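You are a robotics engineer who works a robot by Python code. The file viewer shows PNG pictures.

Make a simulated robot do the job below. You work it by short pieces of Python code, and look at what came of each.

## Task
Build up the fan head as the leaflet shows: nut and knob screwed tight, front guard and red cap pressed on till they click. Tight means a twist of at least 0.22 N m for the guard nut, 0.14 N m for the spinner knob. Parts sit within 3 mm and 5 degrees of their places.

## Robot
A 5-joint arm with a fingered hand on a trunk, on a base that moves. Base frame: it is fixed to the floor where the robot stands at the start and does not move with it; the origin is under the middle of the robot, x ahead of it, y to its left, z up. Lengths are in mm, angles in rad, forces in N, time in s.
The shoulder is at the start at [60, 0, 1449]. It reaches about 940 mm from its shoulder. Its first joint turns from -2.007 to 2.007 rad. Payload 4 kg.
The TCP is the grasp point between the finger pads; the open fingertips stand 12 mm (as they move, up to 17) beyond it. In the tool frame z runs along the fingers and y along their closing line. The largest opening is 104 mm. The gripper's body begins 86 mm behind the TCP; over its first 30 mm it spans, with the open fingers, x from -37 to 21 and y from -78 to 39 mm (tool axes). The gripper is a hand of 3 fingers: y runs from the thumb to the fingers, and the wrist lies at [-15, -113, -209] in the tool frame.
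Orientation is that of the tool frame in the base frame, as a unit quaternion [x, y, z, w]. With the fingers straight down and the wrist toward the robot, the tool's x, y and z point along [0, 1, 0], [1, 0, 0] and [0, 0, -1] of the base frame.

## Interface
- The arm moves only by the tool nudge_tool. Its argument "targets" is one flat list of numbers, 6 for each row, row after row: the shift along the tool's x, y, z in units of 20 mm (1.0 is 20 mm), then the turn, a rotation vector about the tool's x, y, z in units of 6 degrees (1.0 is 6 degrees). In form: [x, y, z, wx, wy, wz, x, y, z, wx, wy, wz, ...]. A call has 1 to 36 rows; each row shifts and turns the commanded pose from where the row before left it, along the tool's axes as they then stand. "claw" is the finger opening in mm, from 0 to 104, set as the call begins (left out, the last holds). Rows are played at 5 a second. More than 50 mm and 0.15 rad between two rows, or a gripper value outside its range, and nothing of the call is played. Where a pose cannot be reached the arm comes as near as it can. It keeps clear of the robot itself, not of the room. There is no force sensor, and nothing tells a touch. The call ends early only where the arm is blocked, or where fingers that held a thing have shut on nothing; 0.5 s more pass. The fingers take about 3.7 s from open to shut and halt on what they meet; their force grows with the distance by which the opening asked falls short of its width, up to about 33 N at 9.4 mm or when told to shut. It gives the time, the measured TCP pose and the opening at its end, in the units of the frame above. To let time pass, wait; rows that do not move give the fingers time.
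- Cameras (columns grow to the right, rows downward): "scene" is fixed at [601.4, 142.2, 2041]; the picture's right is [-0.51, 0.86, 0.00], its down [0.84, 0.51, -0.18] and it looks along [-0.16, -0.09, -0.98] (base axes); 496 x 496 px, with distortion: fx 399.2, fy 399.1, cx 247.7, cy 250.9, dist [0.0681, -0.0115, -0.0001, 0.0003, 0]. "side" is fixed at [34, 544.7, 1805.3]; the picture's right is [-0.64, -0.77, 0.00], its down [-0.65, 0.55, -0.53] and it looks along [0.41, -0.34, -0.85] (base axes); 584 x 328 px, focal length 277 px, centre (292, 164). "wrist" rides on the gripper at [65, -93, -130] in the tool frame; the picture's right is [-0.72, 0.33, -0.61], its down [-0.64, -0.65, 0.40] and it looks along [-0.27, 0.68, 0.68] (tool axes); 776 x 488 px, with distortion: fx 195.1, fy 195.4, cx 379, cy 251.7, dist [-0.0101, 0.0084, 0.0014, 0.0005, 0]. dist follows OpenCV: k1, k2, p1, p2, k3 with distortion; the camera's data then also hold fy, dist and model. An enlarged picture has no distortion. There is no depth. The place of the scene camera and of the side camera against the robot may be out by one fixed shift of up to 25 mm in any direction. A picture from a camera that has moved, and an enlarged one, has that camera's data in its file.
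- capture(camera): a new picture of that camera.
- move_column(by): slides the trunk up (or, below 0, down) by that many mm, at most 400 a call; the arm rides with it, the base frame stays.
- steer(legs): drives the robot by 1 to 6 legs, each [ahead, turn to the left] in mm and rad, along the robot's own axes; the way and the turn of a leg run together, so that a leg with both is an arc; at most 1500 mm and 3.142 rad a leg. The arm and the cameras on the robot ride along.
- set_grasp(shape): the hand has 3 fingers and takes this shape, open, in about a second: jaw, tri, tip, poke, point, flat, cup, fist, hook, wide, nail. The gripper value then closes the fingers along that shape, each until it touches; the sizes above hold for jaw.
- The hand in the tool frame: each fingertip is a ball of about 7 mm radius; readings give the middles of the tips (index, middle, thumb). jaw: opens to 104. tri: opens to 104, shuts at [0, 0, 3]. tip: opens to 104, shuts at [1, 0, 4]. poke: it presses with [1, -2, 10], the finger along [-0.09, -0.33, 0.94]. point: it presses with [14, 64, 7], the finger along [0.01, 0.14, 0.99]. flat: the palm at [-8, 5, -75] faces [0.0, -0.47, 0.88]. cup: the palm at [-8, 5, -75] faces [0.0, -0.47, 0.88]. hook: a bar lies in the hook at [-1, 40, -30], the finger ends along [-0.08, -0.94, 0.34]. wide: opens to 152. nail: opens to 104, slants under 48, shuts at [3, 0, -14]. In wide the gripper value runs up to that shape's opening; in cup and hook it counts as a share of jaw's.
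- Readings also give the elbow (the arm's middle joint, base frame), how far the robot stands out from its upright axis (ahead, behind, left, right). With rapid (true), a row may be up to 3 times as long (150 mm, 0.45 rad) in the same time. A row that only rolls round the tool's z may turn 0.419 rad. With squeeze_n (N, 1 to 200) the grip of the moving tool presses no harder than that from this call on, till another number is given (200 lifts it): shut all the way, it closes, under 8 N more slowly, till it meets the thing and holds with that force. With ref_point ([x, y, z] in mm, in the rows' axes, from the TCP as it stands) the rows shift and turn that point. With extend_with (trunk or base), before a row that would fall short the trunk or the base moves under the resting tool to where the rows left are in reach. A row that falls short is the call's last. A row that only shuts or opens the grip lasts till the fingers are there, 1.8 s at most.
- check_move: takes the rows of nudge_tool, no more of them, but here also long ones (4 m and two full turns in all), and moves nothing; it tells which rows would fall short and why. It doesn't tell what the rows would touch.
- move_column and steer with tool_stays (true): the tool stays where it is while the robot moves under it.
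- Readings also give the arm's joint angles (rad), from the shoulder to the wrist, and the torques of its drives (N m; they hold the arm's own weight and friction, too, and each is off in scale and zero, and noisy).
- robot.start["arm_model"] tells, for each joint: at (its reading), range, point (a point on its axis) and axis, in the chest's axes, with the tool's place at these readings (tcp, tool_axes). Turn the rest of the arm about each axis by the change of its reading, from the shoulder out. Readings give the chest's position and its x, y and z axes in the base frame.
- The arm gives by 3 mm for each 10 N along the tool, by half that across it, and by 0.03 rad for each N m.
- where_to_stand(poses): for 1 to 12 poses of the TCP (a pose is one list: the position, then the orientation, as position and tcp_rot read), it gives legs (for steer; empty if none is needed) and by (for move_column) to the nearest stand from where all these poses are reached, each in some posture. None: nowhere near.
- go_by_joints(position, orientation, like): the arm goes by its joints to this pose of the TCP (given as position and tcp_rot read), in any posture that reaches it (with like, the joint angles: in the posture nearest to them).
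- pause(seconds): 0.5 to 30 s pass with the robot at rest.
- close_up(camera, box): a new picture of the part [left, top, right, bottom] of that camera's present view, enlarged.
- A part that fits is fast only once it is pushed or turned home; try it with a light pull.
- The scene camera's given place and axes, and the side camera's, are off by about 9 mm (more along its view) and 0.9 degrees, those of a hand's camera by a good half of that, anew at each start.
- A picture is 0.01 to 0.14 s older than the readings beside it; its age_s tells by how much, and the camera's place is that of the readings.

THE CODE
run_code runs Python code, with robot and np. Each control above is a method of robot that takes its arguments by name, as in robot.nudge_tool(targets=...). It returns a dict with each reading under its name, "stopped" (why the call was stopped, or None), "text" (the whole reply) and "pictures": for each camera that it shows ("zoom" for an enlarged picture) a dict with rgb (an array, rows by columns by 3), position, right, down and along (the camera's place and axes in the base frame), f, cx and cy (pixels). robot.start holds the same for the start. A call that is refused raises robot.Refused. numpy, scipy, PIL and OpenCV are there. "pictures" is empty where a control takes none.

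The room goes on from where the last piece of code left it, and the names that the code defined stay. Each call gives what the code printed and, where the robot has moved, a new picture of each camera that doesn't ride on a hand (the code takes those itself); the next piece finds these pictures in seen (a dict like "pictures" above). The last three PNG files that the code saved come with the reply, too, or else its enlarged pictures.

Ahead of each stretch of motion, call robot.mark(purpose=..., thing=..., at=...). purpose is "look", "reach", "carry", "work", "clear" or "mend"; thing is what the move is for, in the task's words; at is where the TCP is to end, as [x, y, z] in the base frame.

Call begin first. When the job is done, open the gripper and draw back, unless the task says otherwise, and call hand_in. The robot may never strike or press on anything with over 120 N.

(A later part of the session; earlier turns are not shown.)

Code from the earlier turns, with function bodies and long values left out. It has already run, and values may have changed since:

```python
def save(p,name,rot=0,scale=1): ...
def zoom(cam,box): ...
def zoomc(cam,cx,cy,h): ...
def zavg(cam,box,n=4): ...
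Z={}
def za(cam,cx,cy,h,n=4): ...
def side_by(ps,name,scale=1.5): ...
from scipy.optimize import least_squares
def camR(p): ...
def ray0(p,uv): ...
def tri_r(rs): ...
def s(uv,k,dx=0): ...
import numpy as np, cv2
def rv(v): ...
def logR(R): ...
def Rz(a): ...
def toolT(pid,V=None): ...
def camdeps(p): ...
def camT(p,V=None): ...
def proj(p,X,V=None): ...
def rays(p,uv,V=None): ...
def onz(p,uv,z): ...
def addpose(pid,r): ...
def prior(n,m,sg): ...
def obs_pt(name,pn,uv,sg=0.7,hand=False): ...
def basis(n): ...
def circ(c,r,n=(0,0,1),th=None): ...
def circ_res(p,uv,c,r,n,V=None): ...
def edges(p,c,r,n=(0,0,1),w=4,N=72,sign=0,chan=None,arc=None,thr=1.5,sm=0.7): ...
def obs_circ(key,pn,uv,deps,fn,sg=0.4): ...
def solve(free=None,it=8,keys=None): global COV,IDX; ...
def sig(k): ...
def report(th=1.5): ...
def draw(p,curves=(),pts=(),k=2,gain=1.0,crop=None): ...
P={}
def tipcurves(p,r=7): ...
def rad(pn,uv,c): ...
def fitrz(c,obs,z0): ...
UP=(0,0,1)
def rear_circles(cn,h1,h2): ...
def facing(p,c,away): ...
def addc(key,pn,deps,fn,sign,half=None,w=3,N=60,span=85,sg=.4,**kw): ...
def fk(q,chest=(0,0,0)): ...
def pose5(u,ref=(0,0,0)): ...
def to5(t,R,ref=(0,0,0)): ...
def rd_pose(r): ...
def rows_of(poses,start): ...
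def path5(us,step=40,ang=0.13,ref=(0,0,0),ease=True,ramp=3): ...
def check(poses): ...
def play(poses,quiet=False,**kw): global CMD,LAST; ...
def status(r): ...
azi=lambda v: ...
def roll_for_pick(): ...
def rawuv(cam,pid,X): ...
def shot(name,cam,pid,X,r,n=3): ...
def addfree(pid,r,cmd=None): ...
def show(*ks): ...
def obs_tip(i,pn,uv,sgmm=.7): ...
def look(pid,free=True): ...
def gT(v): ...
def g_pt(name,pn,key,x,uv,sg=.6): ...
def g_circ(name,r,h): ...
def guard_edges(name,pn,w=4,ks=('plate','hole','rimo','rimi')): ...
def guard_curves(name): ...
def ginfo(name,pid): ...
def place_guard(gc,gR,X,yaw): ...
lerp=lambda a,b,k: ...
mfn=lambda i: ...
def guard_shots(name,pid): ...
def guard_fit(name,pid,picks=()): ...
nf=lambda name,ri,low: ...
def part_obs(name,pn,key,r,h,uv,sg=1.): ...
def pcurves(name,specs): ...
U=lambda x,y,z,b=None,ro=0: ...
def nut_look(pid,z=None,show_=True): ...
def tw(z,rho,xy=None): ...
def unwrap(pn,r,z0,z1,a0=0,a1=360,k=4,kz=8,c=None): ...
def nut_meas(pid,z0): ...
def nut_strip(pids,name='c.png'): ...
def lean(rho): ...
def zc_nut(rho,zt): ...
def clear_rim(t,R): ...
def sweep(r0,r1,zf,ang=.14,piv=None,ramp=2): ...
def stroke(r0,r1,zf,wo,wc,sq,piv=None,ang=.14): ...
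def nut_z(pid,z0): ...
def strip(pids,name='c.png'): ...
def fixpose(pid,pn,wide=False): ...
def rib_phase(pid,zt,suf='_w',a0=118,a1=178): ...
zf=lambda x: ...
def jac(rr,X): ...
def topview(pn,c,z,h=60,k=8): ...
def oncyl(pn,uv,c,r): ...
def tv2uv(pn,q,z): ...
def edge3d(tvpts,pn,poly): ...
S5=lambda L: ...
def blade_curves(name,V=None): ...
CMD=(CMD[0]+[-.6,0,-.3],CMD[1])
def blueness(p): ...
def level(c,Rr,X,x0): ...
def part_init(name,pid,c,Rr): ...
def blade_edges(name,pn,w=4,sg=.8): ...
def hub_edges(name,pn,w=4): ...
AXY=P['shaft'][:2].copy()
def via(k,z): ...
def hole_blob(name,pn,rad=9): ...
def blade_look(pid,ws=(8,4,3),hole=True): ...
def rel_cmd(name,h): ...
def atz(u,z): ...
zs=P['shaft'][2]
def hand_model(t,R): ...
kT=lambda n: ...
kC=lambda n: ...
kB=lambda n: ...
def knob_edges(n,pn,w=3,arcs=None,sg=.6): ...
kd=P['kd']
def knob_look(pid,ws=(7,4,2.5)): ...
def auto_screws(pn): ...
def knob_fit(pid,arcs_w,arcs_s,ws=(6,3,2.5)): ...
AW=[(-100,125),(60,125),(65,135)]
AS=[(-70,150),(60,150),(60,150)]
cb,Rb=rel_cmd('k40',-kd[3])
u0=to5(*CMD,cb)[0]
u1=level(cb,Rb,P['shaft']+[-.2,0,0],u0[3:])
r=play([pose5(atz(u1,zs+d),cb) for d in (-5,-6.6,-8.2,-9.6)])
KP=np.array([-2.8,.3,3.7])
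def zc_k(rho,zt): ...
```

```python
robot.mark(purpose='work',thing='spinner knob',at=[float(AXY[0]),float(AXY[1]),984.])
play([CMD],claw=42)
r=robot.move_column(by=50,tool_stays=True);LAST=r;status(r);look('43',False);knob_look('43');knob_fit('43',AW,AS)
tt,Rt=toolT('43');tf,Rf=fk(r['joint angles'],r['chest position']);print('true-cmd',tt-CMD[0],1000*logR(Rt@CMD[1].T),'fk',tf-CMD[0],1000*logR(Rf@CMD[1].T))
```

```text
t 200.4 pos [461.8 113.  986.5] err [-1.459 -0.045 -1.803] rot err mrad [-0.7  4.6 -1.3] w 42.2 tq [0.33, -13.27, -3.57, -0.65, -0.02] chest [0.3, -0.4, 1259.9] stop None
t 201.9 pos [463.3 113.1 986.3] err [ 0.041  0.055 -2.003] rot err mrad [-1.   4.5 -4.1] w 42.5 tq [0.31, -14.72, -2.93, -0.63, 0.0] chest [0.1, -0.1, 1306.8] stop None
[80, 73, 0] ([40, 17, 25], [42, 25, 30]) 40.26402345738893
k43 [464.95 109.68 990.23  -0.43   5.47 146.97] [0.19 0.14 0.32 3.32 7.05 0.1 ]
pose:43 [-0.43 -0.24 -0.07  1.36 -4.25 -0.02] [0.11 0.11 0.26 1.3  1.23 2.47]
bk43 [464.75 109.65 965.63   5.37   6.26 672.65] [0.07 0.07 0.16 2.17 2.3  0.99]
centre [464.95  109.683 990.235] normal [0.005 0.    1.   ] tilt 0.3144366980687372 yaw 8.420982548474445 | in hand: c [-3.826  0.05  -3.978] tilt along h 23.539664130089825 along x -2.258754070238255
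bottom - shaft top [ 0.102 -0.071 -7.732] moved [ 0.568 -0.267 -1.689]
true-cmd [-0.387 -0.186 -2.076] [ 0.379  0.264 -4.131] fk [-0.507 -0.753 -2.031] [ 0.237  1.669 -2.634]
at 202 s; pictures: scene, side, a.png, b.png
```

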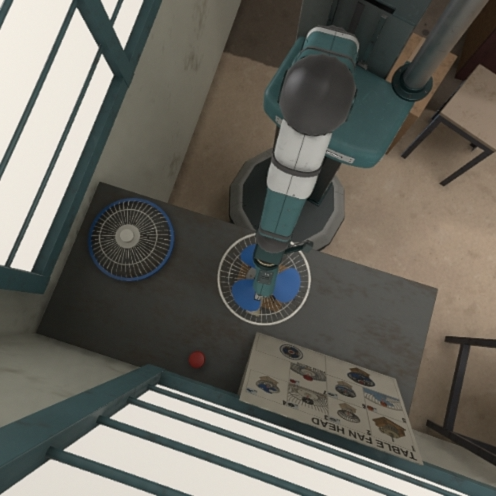

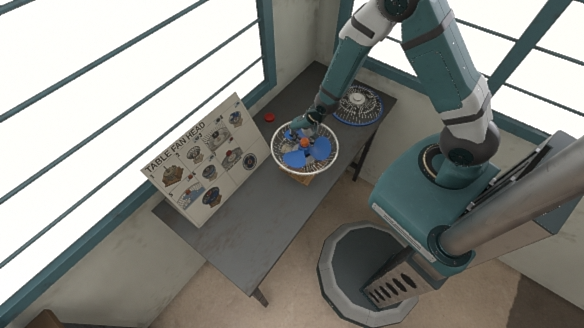

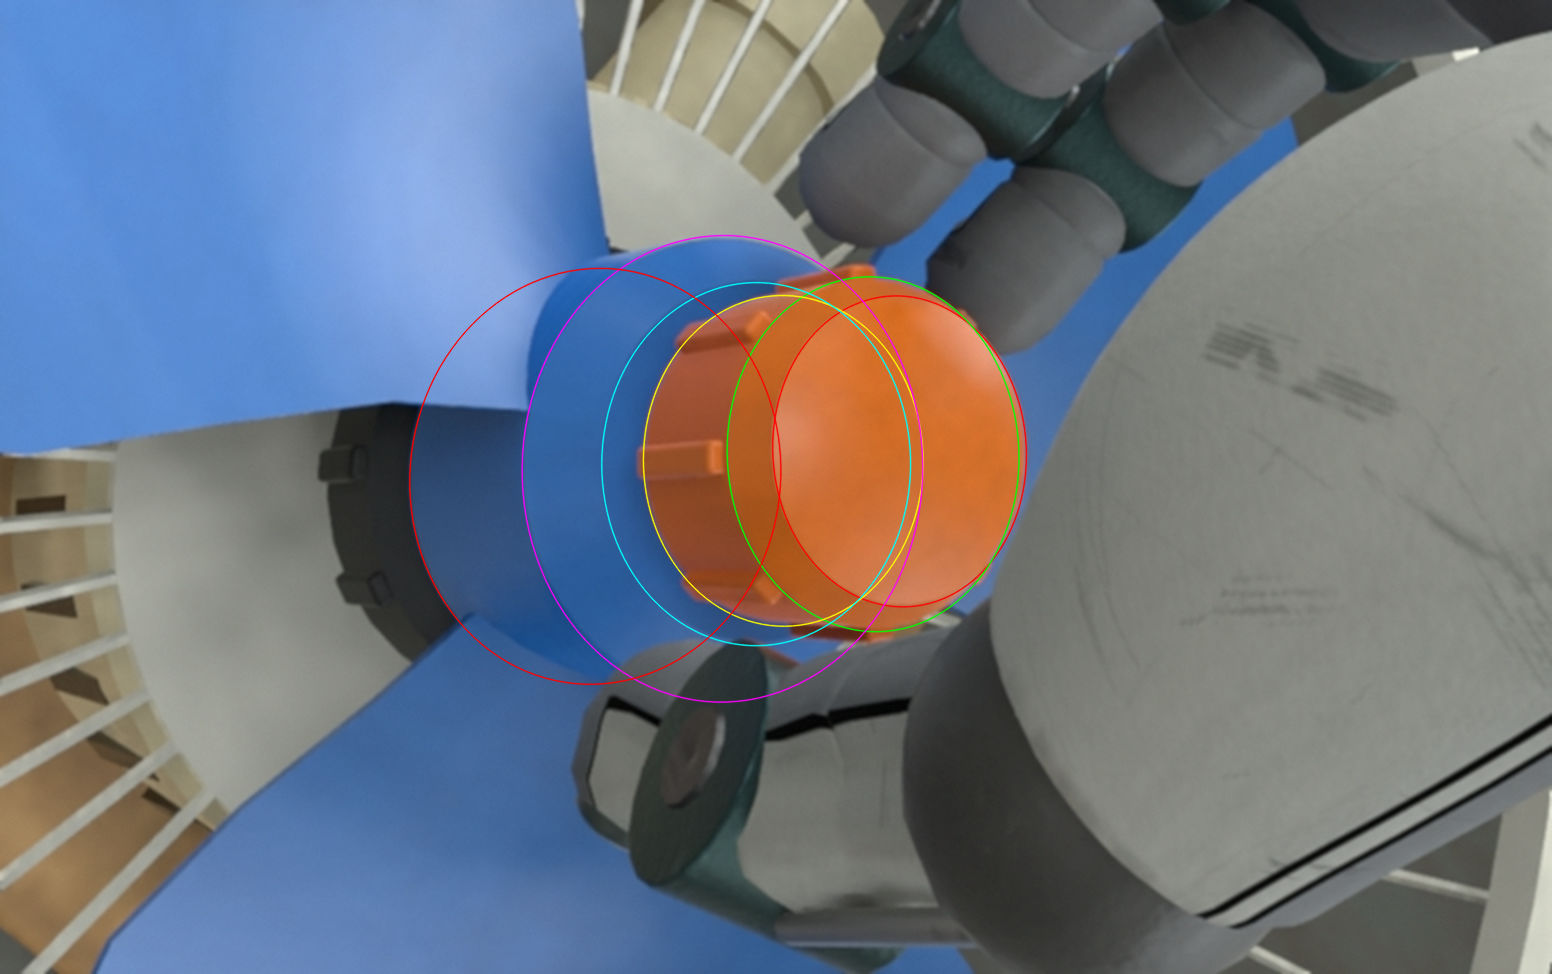

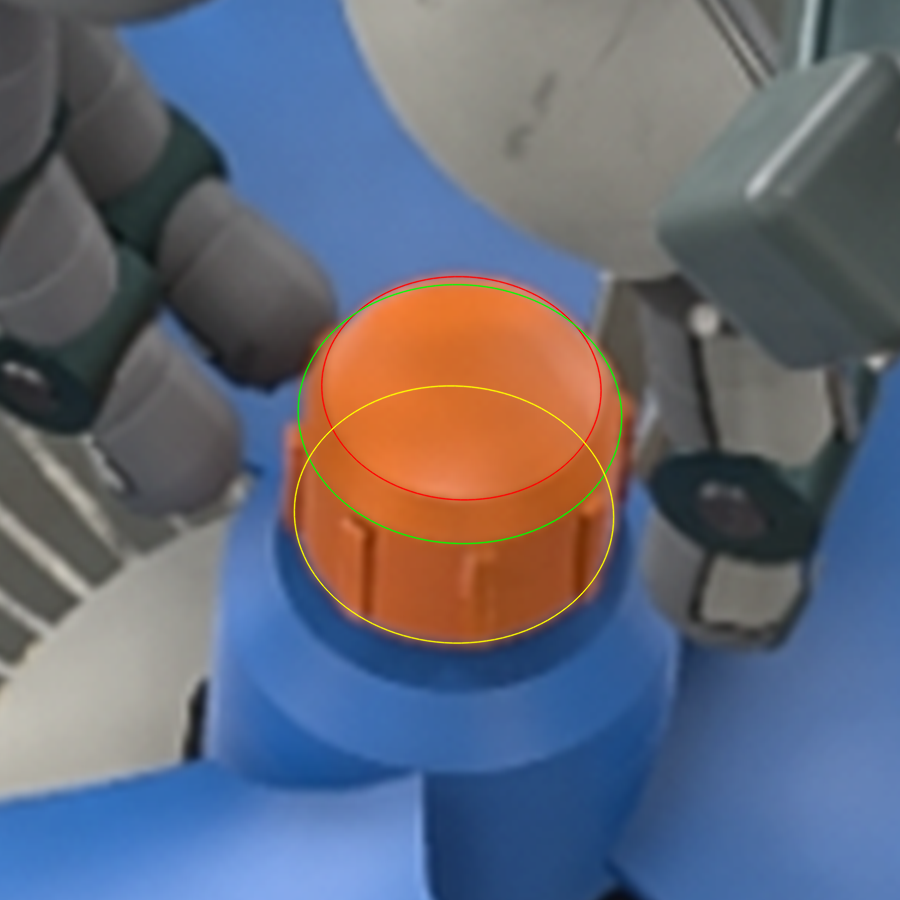

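```python
CMD=(CMD[0]+[-.4,-.2,-1.4],CMD[1])
def knob_z(pid,z0,wrist=False):
    pn='kz'+pid;p=shot(pn,'side',pid,[*AXY,978],30,6);a=facing(p,np.r_[AXY,0],False);out=[]
    for r_,h,arc in [(kd[1],kd[3],(a-45,a+45)),(kd[0],0,(a+180-40,a+180+40))]:
        uv=edges(p,[*AXY,z0-h],r_,w=3,N=60,sign=-1,arc=arc,chan=(1,0,-1),thr=12)
        out.append((round(least_squares(lambda x:circ_res(p,uv,np.r_[AXY,x[0]-h],r_,UP),[z0],loss='cauchy',f_scale=.3).x[0],2) if len(uv)>5 else np.nan))
    return np.array(out)
def kstrip(pids,name='c.png'):
    rows=[]
    for pid in pids:
        p=Z['kz'+pid];q=np.round(proj(p,np.r_[AXY,978])).astype(int)
        a=np.clip(unwrap('kz'+pid,kd[1]+.6,962,994,60,210,k=5,kz=6)*1.6,0,255).astype(np.uint8)
        for d in range(0,150,15): a[:8 if d%45 else 18,d*5]=(255,255,255)
        c=cv2.resize(np.clip(p['rgb'][q[1]-48:q[1]+48,q[0]-70:q[0]+70]*1.6,0,255).astype(np.uint8),None,fx=2,fy=2,interpolation=cv2.INTER_CUBIC)
        rows.append(np.hstack([a[:192],c]))
    save(np.vstack(rows),name)
print(knob_z('43',990.3));zt=990.3;pids=['43']
def kstroke(r0,r1,zt,push=0.,sq=10,wc=21,ang=.14):
    ps=[CMD]*(LAST['width']<33)+sweep(to5(*CMD,KP)[0][4],r0,lambda x:zc_k(x,zt)+.5+push,.148,KP);txt=check(ps);assert 'fall short' not in txt,txt
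    r=play(ps,claw=41);assert not r['stopped']
    ps=[CMD]+sweep(r0,r1,lambda x:zc_k(x,zt),ang,KP);txt=check(ps);assert 'fall short' not in txt,txt
    r=play(ps,claw=wc,squeeze_n=sq);print(r['fingertips']);return r
for i in (44,45):
    r=kstroke(-45 if i==44 else -60,58,zt,1.2 if i==44 else .3);pid=str(i);look(pid,False);print(pid,knob_z(pid,zt-.3));pids.append(pid)
    if r['stopped']: break
kstrip(pids)
shot('t','wrist',pid,[*AXY,975],50);save(draw(Z['t'],gain=1.4),'a.png')
```

```text
[990.29 990.34]
t 203.9 pos [459.9 112.4 983.2] err [-1.263  0.237 -0.026] rot err mrad [-2.   4.8 -1.2] w 40.9 tq [0.24, -13.89, -1.25, -0.78, -0.01] chest [0.2, -0.1, 1306.8] stop None
t 208.4 pos [463.5 109.5 985.3] err [-0.69   0.055 -0.504] rot err mrad [-7.2  3.   5.2] w 22.7 tq [0.8, -14.5, 0.21, -1.31, 0.06] chest [0.4, -0.1, 1306.8] stop None
[[6.8, 19.0, 3.9], [-11.4, 18.6, 3.4], [-0.9, -19.1, 3.0]]
44 [990.24 990.27]
t 213.2 pos [459.9 111.8 981.9] err [-0.614  0.192 -0.875] rot err mrad [-2.5  1.   2.6] w 39.5 tq [1.01, -13.35, -0.36, -1.01, -0.01] chest [0.4, 0.0, 1306.8] stop None
t 218.3 pos [464.1 109.4 984.4] err [-0.09  -0.045 -1.404] rot err mrad [ 2.6  5.8 -5.1] w 23.8 tq [1.77, -15.14, 0.47, -1.49, 0.03] chest [0.6, 0.4, 1306.8] stop None
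[[5.3, 17.0, 3.9], [-10.7, 19.4, 2.6], [-0.2, -19.8, 3.0]]
45 [989.92 989.97]
at 218 s; pictures: scene, side, c.png, a.png
```

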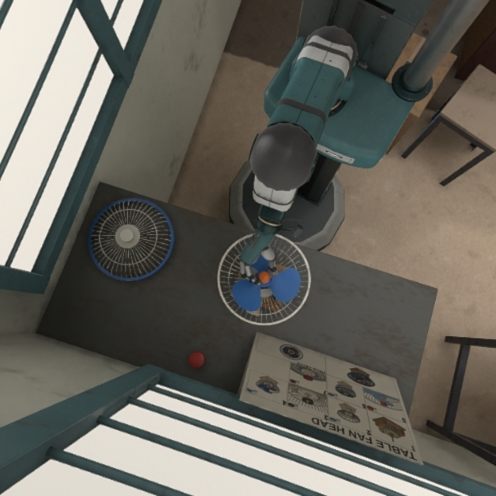

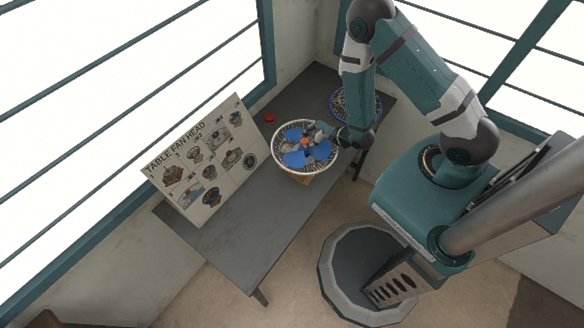

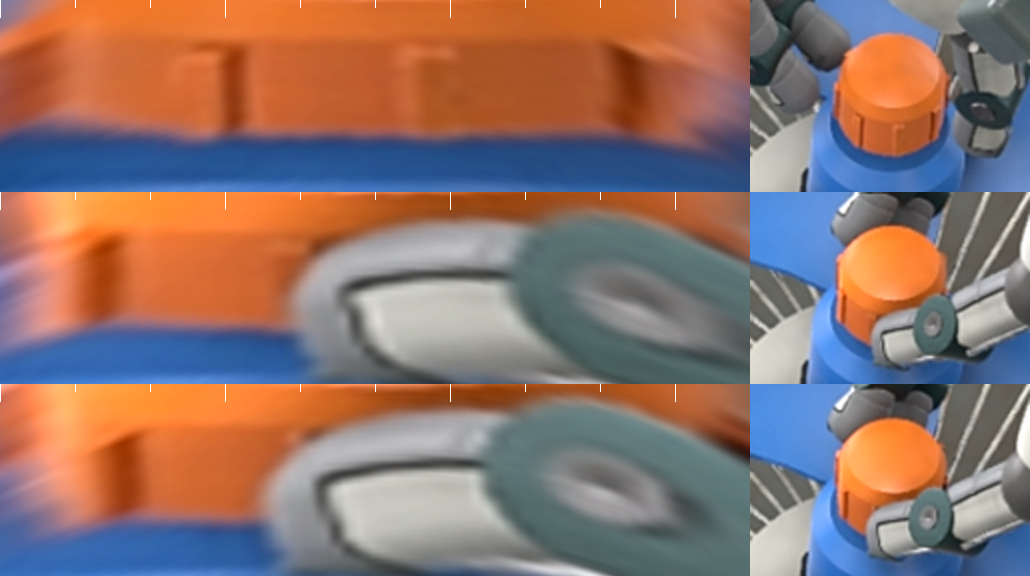

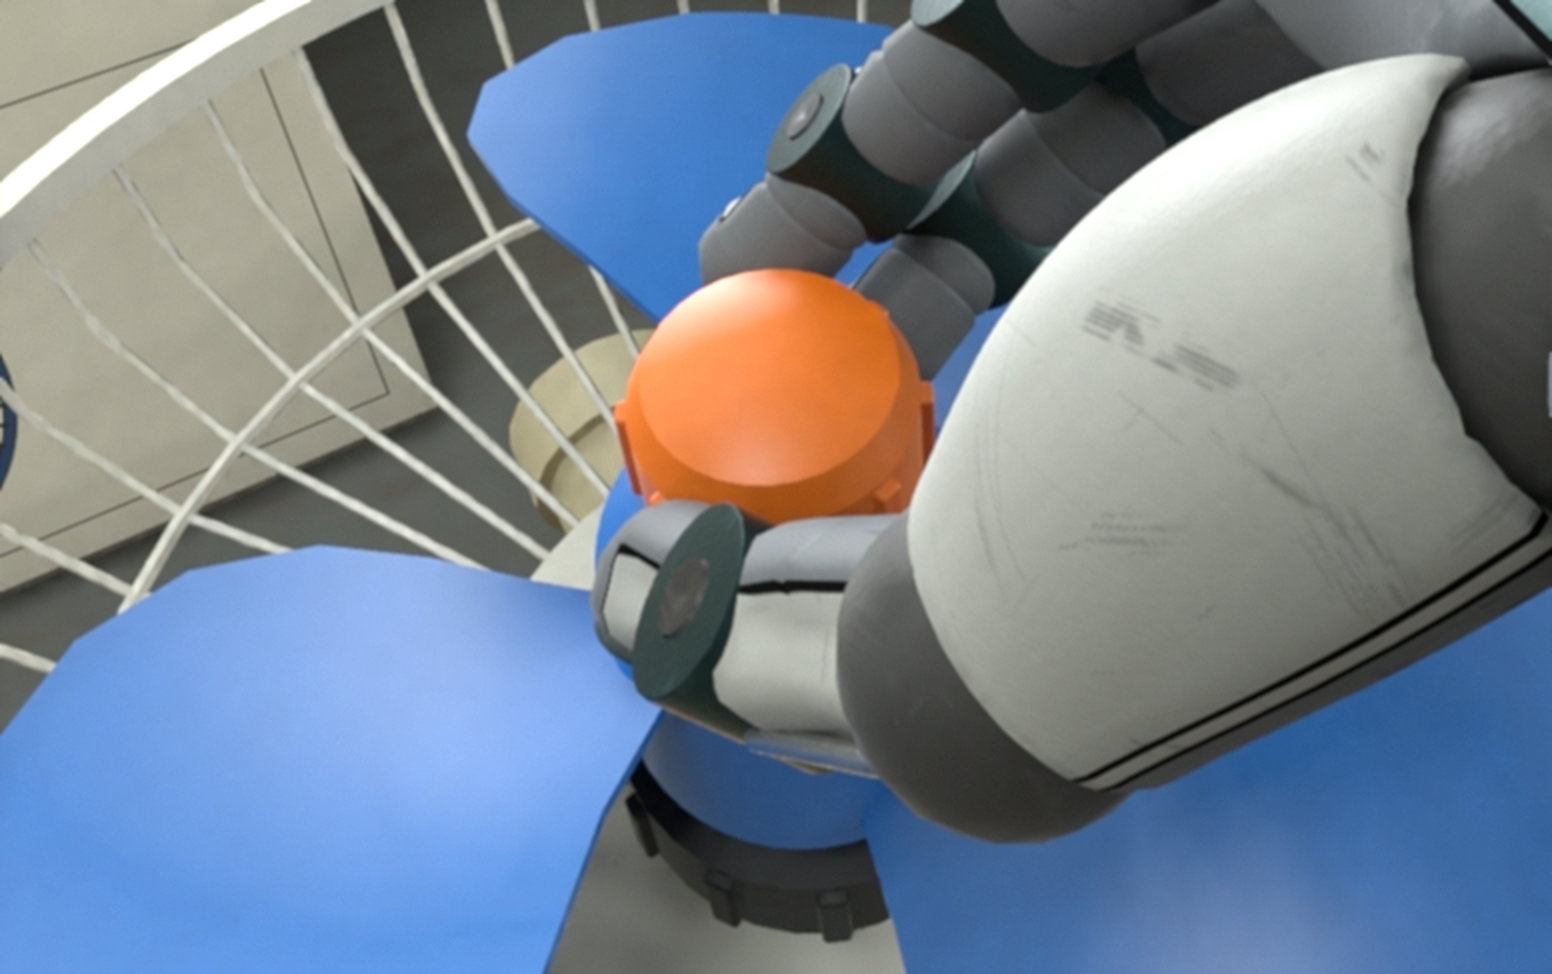

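```python
def zc_k(rho,zt): return 980.8
zt=989.95;pids=['45']
for i in range(46,52):
    r=kstroke(-61,59,zt,0);pid=str(i);look(pid,False);zz=knob_z(pid,zt-.3);print(pid,zz);pids.append(pid)
    dz=zt-np.nanmean(zz);zt=np.nanmean(zz)
    if r['stopped'] or dz<.15: break
kstrip(pids)
```

```text
t 223.1 pos [458.7 111.7 982.5] err [-1.785  0.133  0.753] rot err mrad [-1.7  4.4  3.2] w 41.0 tq [0.28, -13.42, -0.03, -1.0, -0.04] chest [0.4, 0.0, 1306.8] stop None
t 228.0 pos [462.9 109.6 985. ] err [-1.238  0.225 -0.396] rot err mrad [ 1.  -2.1  0.6] w 22.8 tq [1.63, -12.77, 0.88, -0.7, 0.03] chest [0.2, 0.3, 1306.8] stop None
[[6.5, 18.9, 3.6], [-11.2, 19.6, 3.7], [-0.5, -20.2, 3.0]]
46 [989.64 989.62]
t 232.8 pos [458.9 111.9 981.7] err [-1.585  0.333 -0.047] rot err mrad [-3.7  4.1  2. ] w 38.8 tq [0.26, -14.0, -0.21, -0.88, 0.01] chest [0.4, 0.0, 1306.8] stop None
t 237.8 pos [463.4 109.4 985.6] err [-0.738  0.025  0.204] rot err mrad [-1.1  1.8  0.4] w 23.4 tq [0.52, -15.17, -0.35, -1.37, 0.03] chest [0.1, 0.0, 1306.8] stop None
[[6.8, 18.5, 4.1], [-11.2, 19.4, 3.8], [0.3, -20.2, 3.0]]
47 [989.18 989.36]
t 242.7 pos [460.1 111.9 981.4] err [-0.385  0.333 -0.347] rot err mrad [ 0.3  5.8 -0.6] w 40.2 tq [0.51, -13.92, -0.38, -0.95, -0.02] chest [0.3, 0.0, 1306.8] stop None
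t 247.6 pos [465.3 110.7 985.1] err [ 1.162  1.325 -0.296] rot err mrad [-0.4 -4.9  1.1] w 23.8 tq [1.2, -14.59, 0.8, -1.04, 0.04] chest [0.4, 0.2, 1306.8] stop None
[[5.8, 17.2, 4.2], [-11.0, 17.8, 3.5], [0.1, -19.8, 3.0]]
48 [988.66 989.11]
t 252.6 pos [460.3 111.2 980.7] err [-0.185 -0.367 -1.047] rot err mrad [0.2 1.3 2. ] w 40.7 tq [0.22, -14.17, -0.09, -0.98, 0.04] chest [0.3, 0.0, 1306.8] stop None
t 257.7 pos [464.7 110.  983.9] err [ 0.562  0.625 -1.496] rot err mrad [-4.9  1.9  3.3] w 23.6 tq [1.12, -13.83, 1.73, -1.09, 0.09] chest [0.8, 0.5, 1308.3] stop None
[[6.5, 17.4, 4.2], [-10.5, 18.0, 3.3], [0.5, -20.5, 3.2]]
49 [988.8  988.77]
at 258 s; pictures: scene, side, c.png
```

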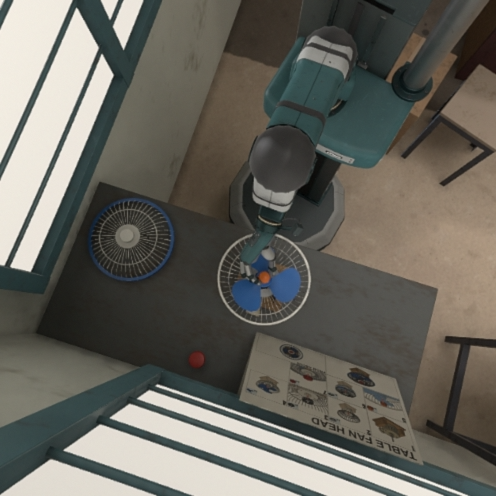

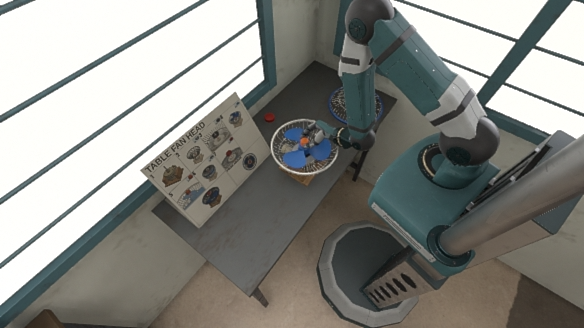

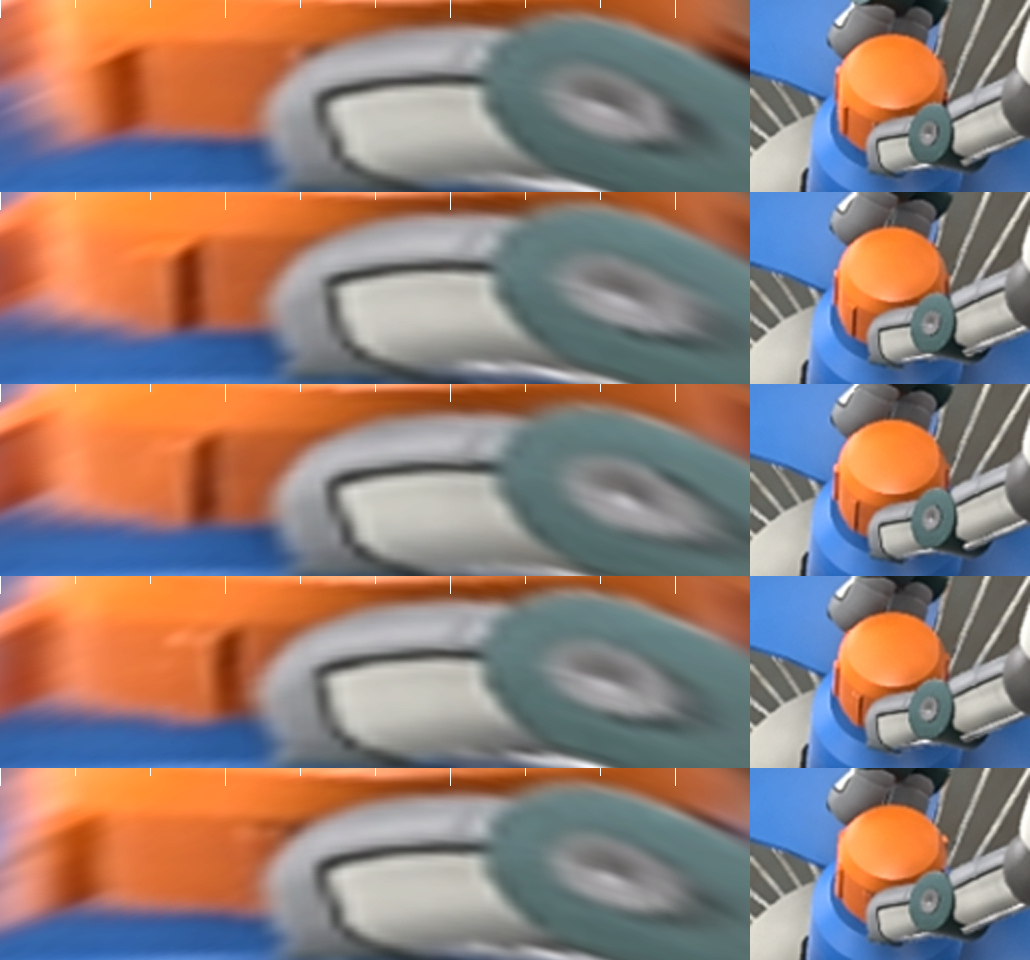

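```python
def zc_k(rho,zt): return 980.3
zt=988.77;pids=['49']
for i in range(50,57):
    r=kstroke(-61,59,zt,0);pid=str(i);look(pid,False);zz=knob_z(pid,zt-.3);print(pid,zz);pids.append(pid)
    dz=zt-zz[1];zt=zz[1]
    if r['stopped'] or not dz>.12: break
kstrip(pids)
```

```text
t 262.4 pos [459.7 111.7 980.6] err [-0.785  0.133 -0.647] rot err mrad [-1.5  1.7  1.2] w 40.9 tq [0.04, -13.96, 0.6, -1.03, -0.08] chest [0.3, 0.1, 1308.3] stop None
t 267.3 pos [464.5 109.6 984.1] err [ 0.362  0.225 -0.796] rot err mrad [-1.3 -3.3  1.5] w 24.6 tq [1.56, -14.33, 0.15, -1.38, 0.11] chest [-0.5, -0.7, 1307.3] stop None
[[5.4, 18.8, 4.0], [-10.8, 17.9, 3.2], [-0.2, -20.6, 3.8]]
50 [988.58 988.51]
t 272.1 pos [461.9 112.1 981.5] err [1.415 0.533 0.253] rot err mrad [-5.9  2.7  1.4] w 41.7 tq [0.43, -13.68, -0.33, -1.02, -0.02] chest [-0.3, -1.1, 1307.3] stop None
t 277.2 pos [465.5 109.4 984.6] err [ 1.362  0.025 -0.296] rot err mrad [ 0.8  3.8 -1.4] w 24.1 tq [1.13, -16.41, -0.84, -2.11, 0.17] chest [-0.1, -0.8, 1307.3] stop None
[[5.5, 17.2, 3.2], [-11.1, 18.6, 3.5], [0.8, -20.8, 2.4]]
51 [988.2  988.26]
t 281.9 pos [462.3 112.6 980.9] err [ 1.815  1.033 -0.347] rot err mrad [ 0.3  5.8 -0.6] w 41.5 tq [0.8, -13.5, 0.01, -0.94, 0.05] chest [-0.5, -1.1, 1307.3] stop None
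t 286.8 pos [464.8 110.  984.6] err [ 0.662  0.625 -0.296] rot err mrad [ 2.1  1.5 -0.9] w 22.8 tq [0.62, -13.35, 0.93, -0.86, -0.05] chest [-0.3, -1.1, 1307.3] stop None
[[5.8, 17.0, 4.2], [-11.4, 17.6, 3.9], [0.6, -22.1, 2.6]]
52 [987.73 987.95]
t 291.5 pos [462.5 110.8 981.6] err [ 2.015 -0.767  0.353] rot err mrad [ 0.5  3.1 -2.6] w 40.9 tq [-0.29, -13.46, 0.66, -1.03, 0.0] chest [-0.4, -1.2, 1307.3] stop None
t 296.5 pos [465.1 109.9 984.7] err [ 0.962  0.525 -0.196] rot err mrad [-3.5 -1.5 -1.3] w 24.1 tq [1.6, -14.75, -0.08, -1.59, 0.02] chest [-0.0, -0.8, 1307.3] stop None
[[6.5, 16.7, 3.0], [-10.7, 17.1, 3.0], [0.6, -21.7, 2.4]]
53 [987.35 987.68]
t 301.4 pos [460.7 112.2 981. ] err [ 0.215  0.633 -0.247] rot err mrad [-0.  -3.3  0.1] w 41.1 tq [0.41, -13.79, -0.16, -1.08, -0.07] chest [-0.4, -1.1, 1307.3] stop None
t 306.5 pos [466.3 110.6 985.9] err [2.162 1.225 1.004] rot err mrad [-3.4  0.6  1.4] w 23.1 tq [0.92, -15.08, -1.03, -1.69, 0.03] chest [-0.4, -1.2, 1307.3] stop None
[[5.6, 17.2, 4.0], [-11.6, 18.5, 3.7], [-0.5, -21.8, 2.4]]
54 [987.17 987.39]
t 311.5 pos [463.1 111.9 981.8] err [2.615 0.333 0.553] rot err mrad [-0.9  5.3 -3.5] w 40.2 tq [0.81, -13.87, 0.15, -0.89, 0.05] chest [-0.4, -1.2, 1307.3] stop None
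t 316.3 pos [465.  108.9 985.9] err [ 0.862 -0.475  1.004] rot err mrad [-1.7  4.5 -1.7] w 23.4 tq [1.65, -15.76, -1.0, -1.8, 0.16] chest [-0.4, -1.1, 1307.3] stop None
[[5.8, 15.9, 3.7], [-11.5, 17.6, 2.7], [-1.6, -22.0, 2.5]]
55 [987.14 987.09]
t 321.2 pos [463.4 111.2 981.5] err [ 2.915 -0.367  0.253] rot err mrad [ 2.2  2.7 -1.8] w 40.2 tq [0.89, -13.73, 0.08, -0.93, 0.09] chest [-0.4, -1.1, 1307.3] stop None
t 326.3 pos [466.8 109.6 985.1] err [2.662 0.225 0.204] rot err mrad [ 2.  -0.7 -3.6] w 22.5 tq [0.09, -14.35, 0.6, -0.88, -0.01] chest [-0.4, -1.1, 1307.3] stop None
[[6.0, 15.9, 4.3], [-11.4, 18.3, 4.0], [0.0, -23.0, 3.4]]
56 [986.87 986.81]
at 326 s; pictures: scene, side, c.png
```

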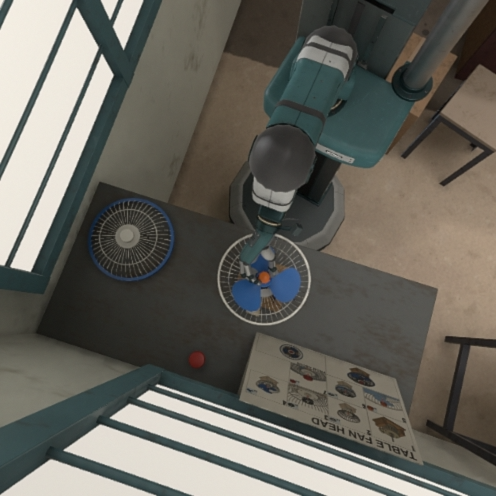

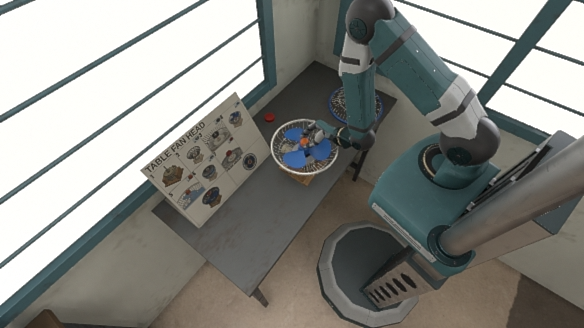

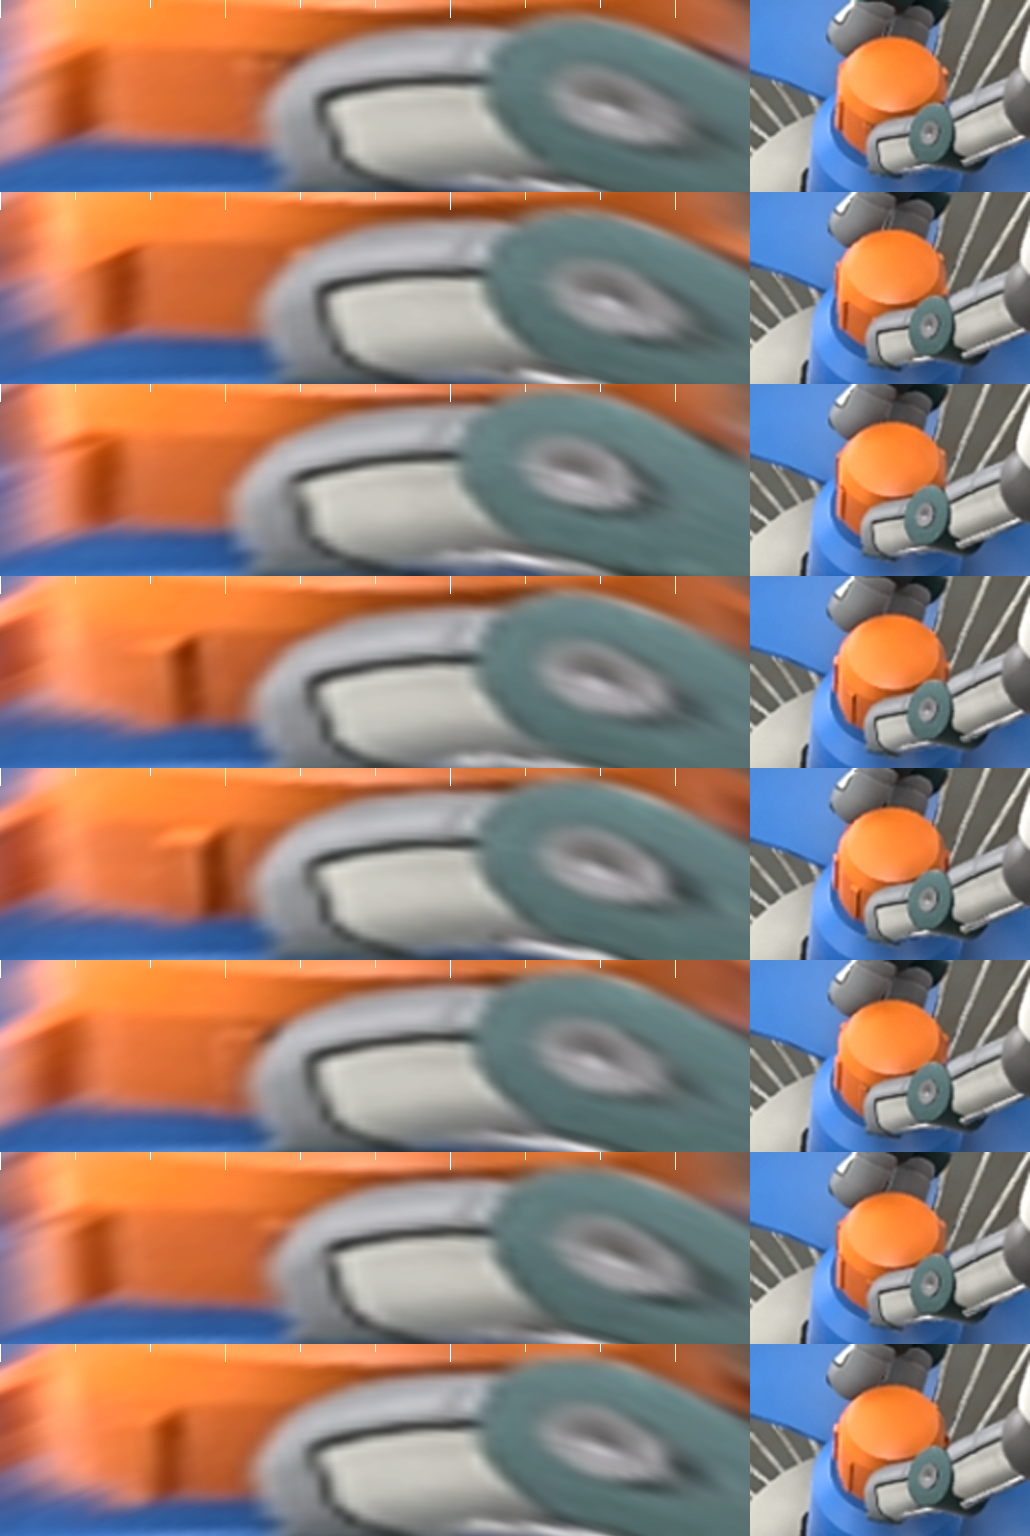

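```python
CMD=(CMD[0]+[2.3,0,.2],CMD[1])
def zc_k(rho,zt): return 979.9
pids=['56']
for i in range(57,60):
    r=kstroke(-60,58,zt,0);pid=str(i);look(pid,False);zz=knob_z(pid,zt-.3);print(pid,zz);pids.append(pid)
    dz=zt-zz[1];zt=zz[1]
    if r['stopped'] or not dz>.17: break
kstrip(pids)
```

```text
t 331.5 pos [461.5 110.1 981.6] err [ 0.986 -1.508  0.659] rot err mrad [-3.1  3.1 -0.1] w 38.5 tq [0.8, -14.32, -0.12, -0.89, 0.05] chest [-0.3, -1.1, 1307.3] stop None
t 336.5 pos [463.5 109.5 983.6] err [-0.69   0.055 -0.907] rot err mrad [-1.6  0.5 -4.9] w 22.0 tq [2.98, -14.82, -0.24, -1.21, 0.02] chest [-0.4, -0.5, 1307.3] stop None
[[6.5, 17.0, 4.4], [-11.4, 20.1, 4.5], [-0.6, -20.5, 3.1]]
57 [986.19 986.63]
t 341.2 pos [460.8 110.7 982.1] err [ 0.286 -0.908  1.159] rot err mrad [-3.1  3.1 -0.1] w 41.2 tq [0.57, -13.65, 0.18, -1.12, -0.03] chest [-0.3, -1.2, 1307.3] stop None
t 345.9 pos [464.9 107.4 983.3] err [ 0.71  -2.045 -1.207] rot err mrad [ 0.9 -0.2 -4.6] w 23.6 tq [1.25, -14.91, -1.1, -1.6, 0.03] chest [-0.6, -1.1, 1307.3] stop None
[[6.5, 18.3, 3.1], [-11.1, 17.7, 4.7], [-0.8, -20.9, 2.4]]
58 [986.35 986.4 ]
t 350.8 pos [460.9 111.6 981.7] err [ 0.386 -0.008  0.759] rot err mrad [0.1 0.4 1.6] w 38.9 tq [-0.07, -14.12, 0.6, -0.97, 0.05] chest [-0.4, -1.2, 1307.3] stop None
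t 355.7 pos [467.1 109.1 984.4] err [ 2.91  -0.345 -0.107] rot err mrad [ 1.6  2.3 -3.6] w 23.7 tq [0.93, -15.67, -0.2, -1.81, 0.11] chest [-0.4, -0.8, 1307.3] stop None
[[5.8, 16.7, 4.1], [-10.6, 18.8, 3.1], [-0.2, -22.1, 3.0]]
59 [986.09 986.12]
at 356 s; pictures: scene, side, c.png
```

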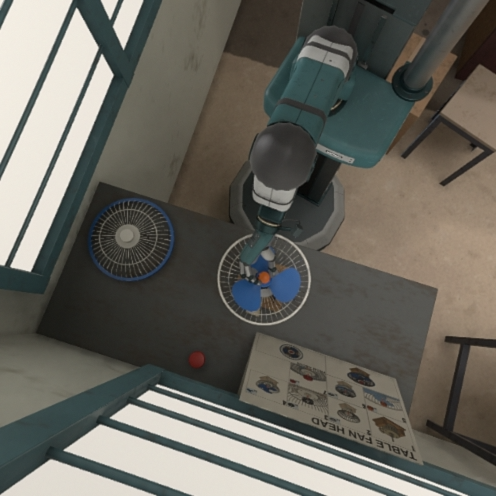

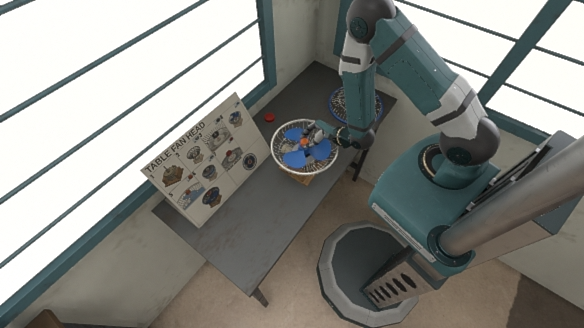

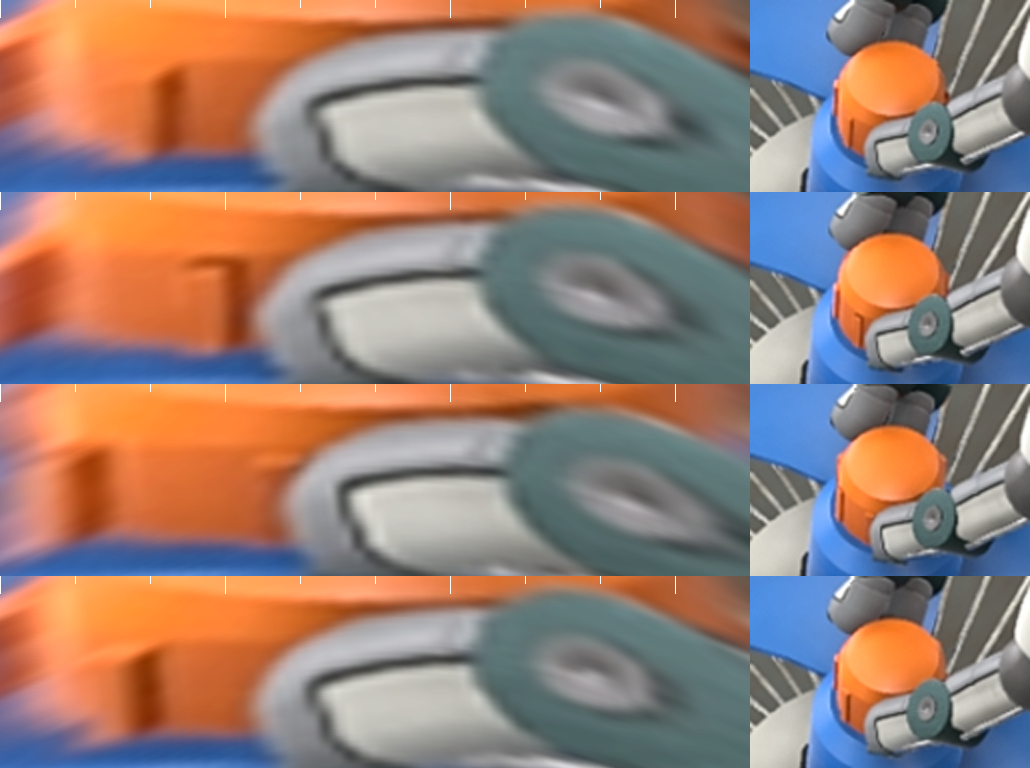

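```python
CMD=(CMD[0]+[.7,-.3,0],CMD[1]);pids=['59']
for i in range(60,62):
    r=kstroke(-60,58,zt,0,sq=12);pid=str(i);look(pid,False);zz=knob_z(pid,zt-.3);print(pid,zz);pids.append(pid)
    dz=zt-zz[1];zt=zz[1]
    if r['stopped'] or not dz>.17: break
kstrip(pids)
```

```text
t 360.5 pos [459.  111.8 981.6] err [-1.514  0.192  0.659] rot err mrad [ 0.2 -2.3 -0.4] w 40.2 tq [-0.01, -14.13, 0.21, -1.01, -0.08] chest [-0.2, -1.1, 1307.3] stop None
t 365.4 pos [464.8 108.9 985.1] err [ 0.61  -0.545  0.593] rot err mrad [ 4.6 -3.2 -3.8] w 25.3 tq [2.22, -15.45, -0.56, -1.5, 0.0] chest [-0.4, -0.9, 1307.3] stop None
[[6.1, 18.2, 4.5], [-11.5, 18.5, 2.7], [0.6, -20.7, 3.1]]
60 [985.7  985.76]
t 370.0 pos [460.3 111.7 981. ] err [-0.214  0.092  0.059] rot err mrad [-1.9  0.1  0.4] w 41.5 tq [0.1, -13.34, -0.3, -1.03, -0.01] chest [-0.3, -1.1, 1307.3] stop None
t 374.8 pos [463.6 110.5 985. ] err [-0.59   1.055  0.493] rot err mrad [ 1.2 -3.9  0. ] w 23.3 tq [1.59, -14.71, -0.34, -1.33, 0.13] chest [-0.4, -0.8, 1307.3] stop None
[[7.8, 16.5, 3.8], [-10.7, 19.7, 3.0], [-0.7, -19.7, 2.3]]
61 [985.57 985.55]
at 375 s; pictures: scene, side, c.png
```

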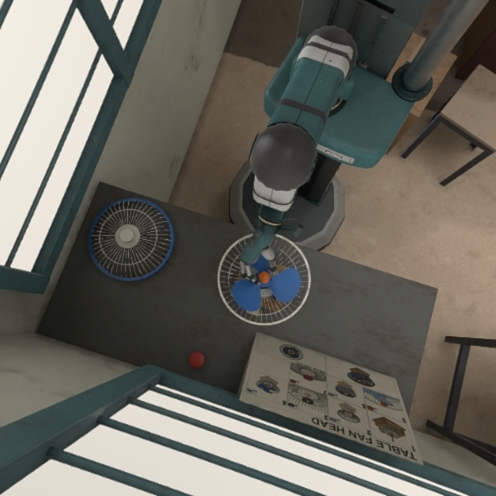

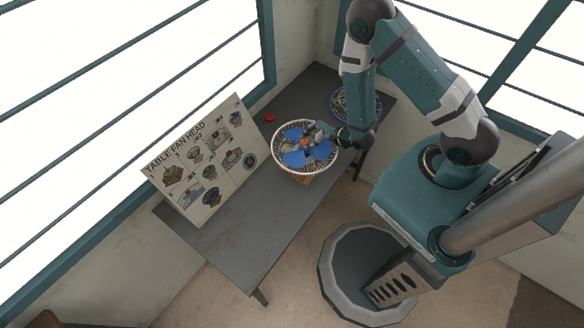

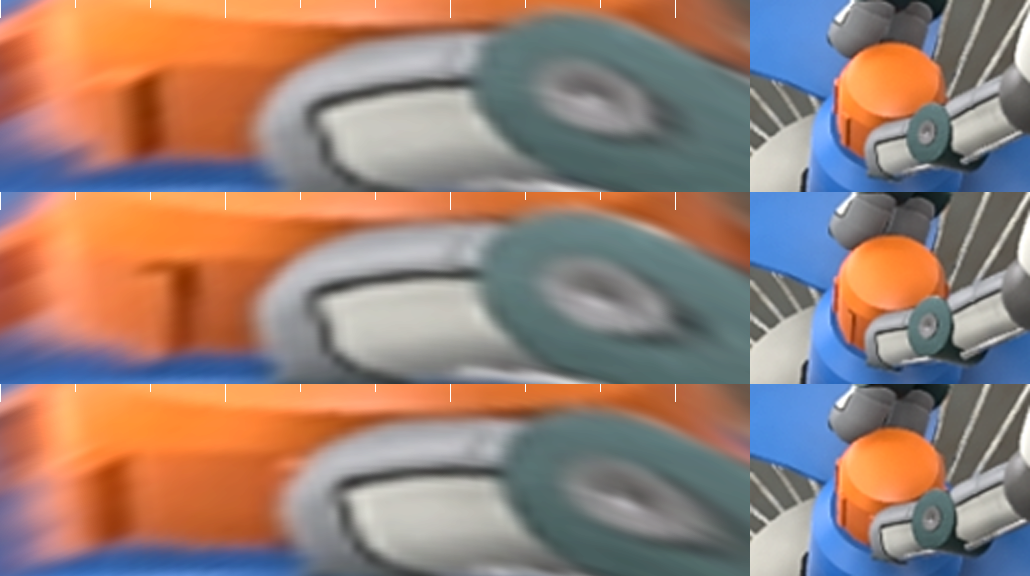

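```python
robot.mark(purpose='work',thing='spinner knob',at=[464.7,109.8,984])
r=kstroke(-35,20,zt,0,sq=26,wc=17,ang=.1)
print(r['text'])
look('62',False);print(knob_z('62',985.4));kstrip(['60','61','62'])
```

```text
t 378.9 pos [462.2 111.7 983.6] err [ 0.465 -0.729  0.878] rot err mrad [ 1.9 -0.6 -5.8] w 41.3 tq [0.14, -14.09, -1.89, -0.71, 0.04] chest [-0.4, -1.2, 1307.3] stop None
t 382.6 pos [462.  113.7 982.5] err [-2.576  1.995 -1.613] rot err mrad [-5.8  4.1  7.7] w 22.7 tq [2.52, -15.62, -4.33, -1.91, 0.29] chest [-0.8, -0.7, 1307.3] stop None
[[7.2, 16.0, 4.4], [-10.4, 18.7, 2.7], [-5.2, -17.9, 1.8]]
time: 382.6
position: [462.0, 113.7, 982.5]
tcp_rot: [0.725, 0.681, 0.075, -0.073]
width: 22.7
shape: jaw
fingertips: [[7.2, 16.0, 4.4], [-10.4, 18.7, 2.7], [-5.2, -17.9, 1.8]]
joint angles: [-0.211, 0.717, 0.0, 2.41, 0.0, -0.656, 0.344]
joint torques: [2.52, -15.62, 0.19, -4.33, 0.03, -1.91, 0.29]
elbow: [306.8, 53.5, 1538.8]
joints allow a turn about the tool's z of: [0.0, 0.0]
trunk travel left (down, up): [-822.0, 168.0]
robot x, y, heading: [0.8, 2.0, 0.001]
stands out: [521.0, 286.0, 326.0, 326.0]
chest position: [-0.8, -0.7, 1307.3]
chest axes: [[1.0, 0.0002, 0.0004], [-0.0002, 1.0, -0.0005], [-0.0004, 0.0005, 1.0]]
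[985.26 985.5 ]
at 383 s; pictures: scene, side, c.png
```

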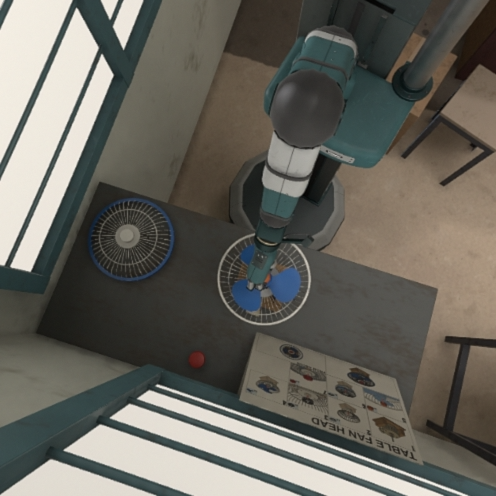

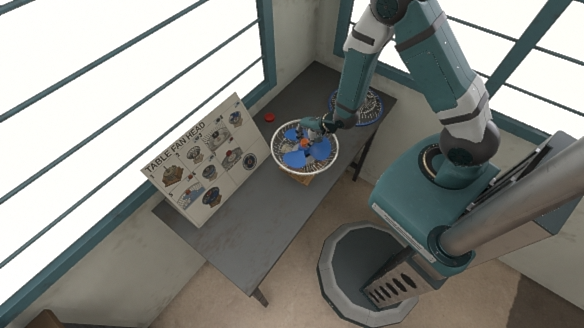

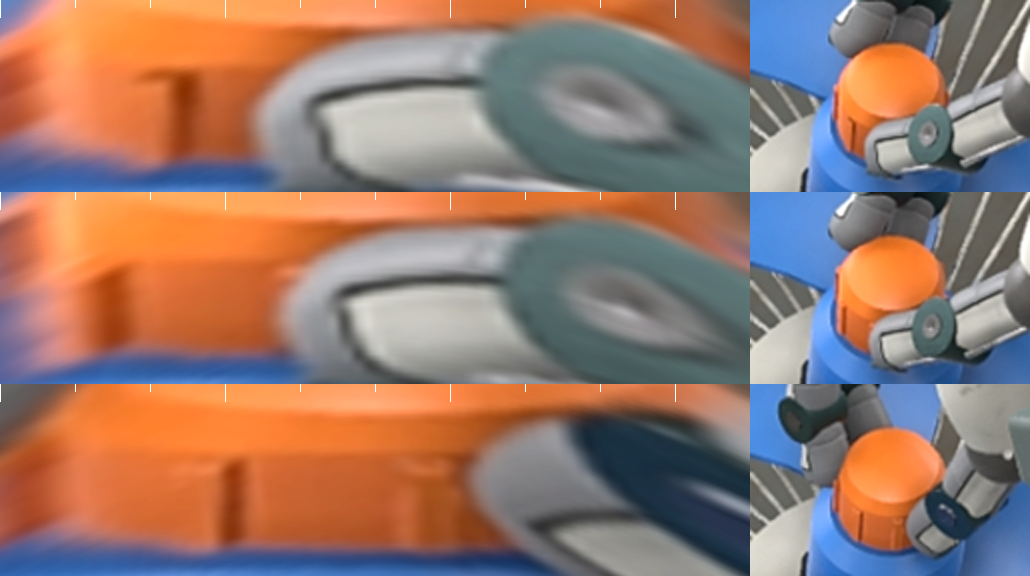

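```python
robot.mark(purpose='work',thing='spinner knob',at=[464.7,109.8,984])
ps=sweep(20,38,lambda x:zc_k(x,zt),.07,KP);print(check(ps))
r=play(ps);print(r['fingertips'])
look('63',False);print(knob_z('63',985.4));kstrip(['61','62','63'])
```

```text
every row is in reach
fingertips at the last pose, as now bent (base frame): [[483.0, 112.0, 984.0], [481.0, 96.0, 977.0], [447.0, 112.0, 981.0]]
t 384.3 pos [470.5 113.1 987.1] err [5.736 2.349 2.66 ] rot err mrad [ 3.1 -6.5 -4.5] w 13.8 tq [3.76, -7.77, 6.59, 2.13, -0.6] chest [1.5, 0.5, 1307.9] stop None
[[5.7, 10.3, 3.3], [-11.7, 15.4, 3.6], [11.7, -0.9, -1.7]]
[985.27    nan]
at 384 s; pictures: scene, side, c.png
```

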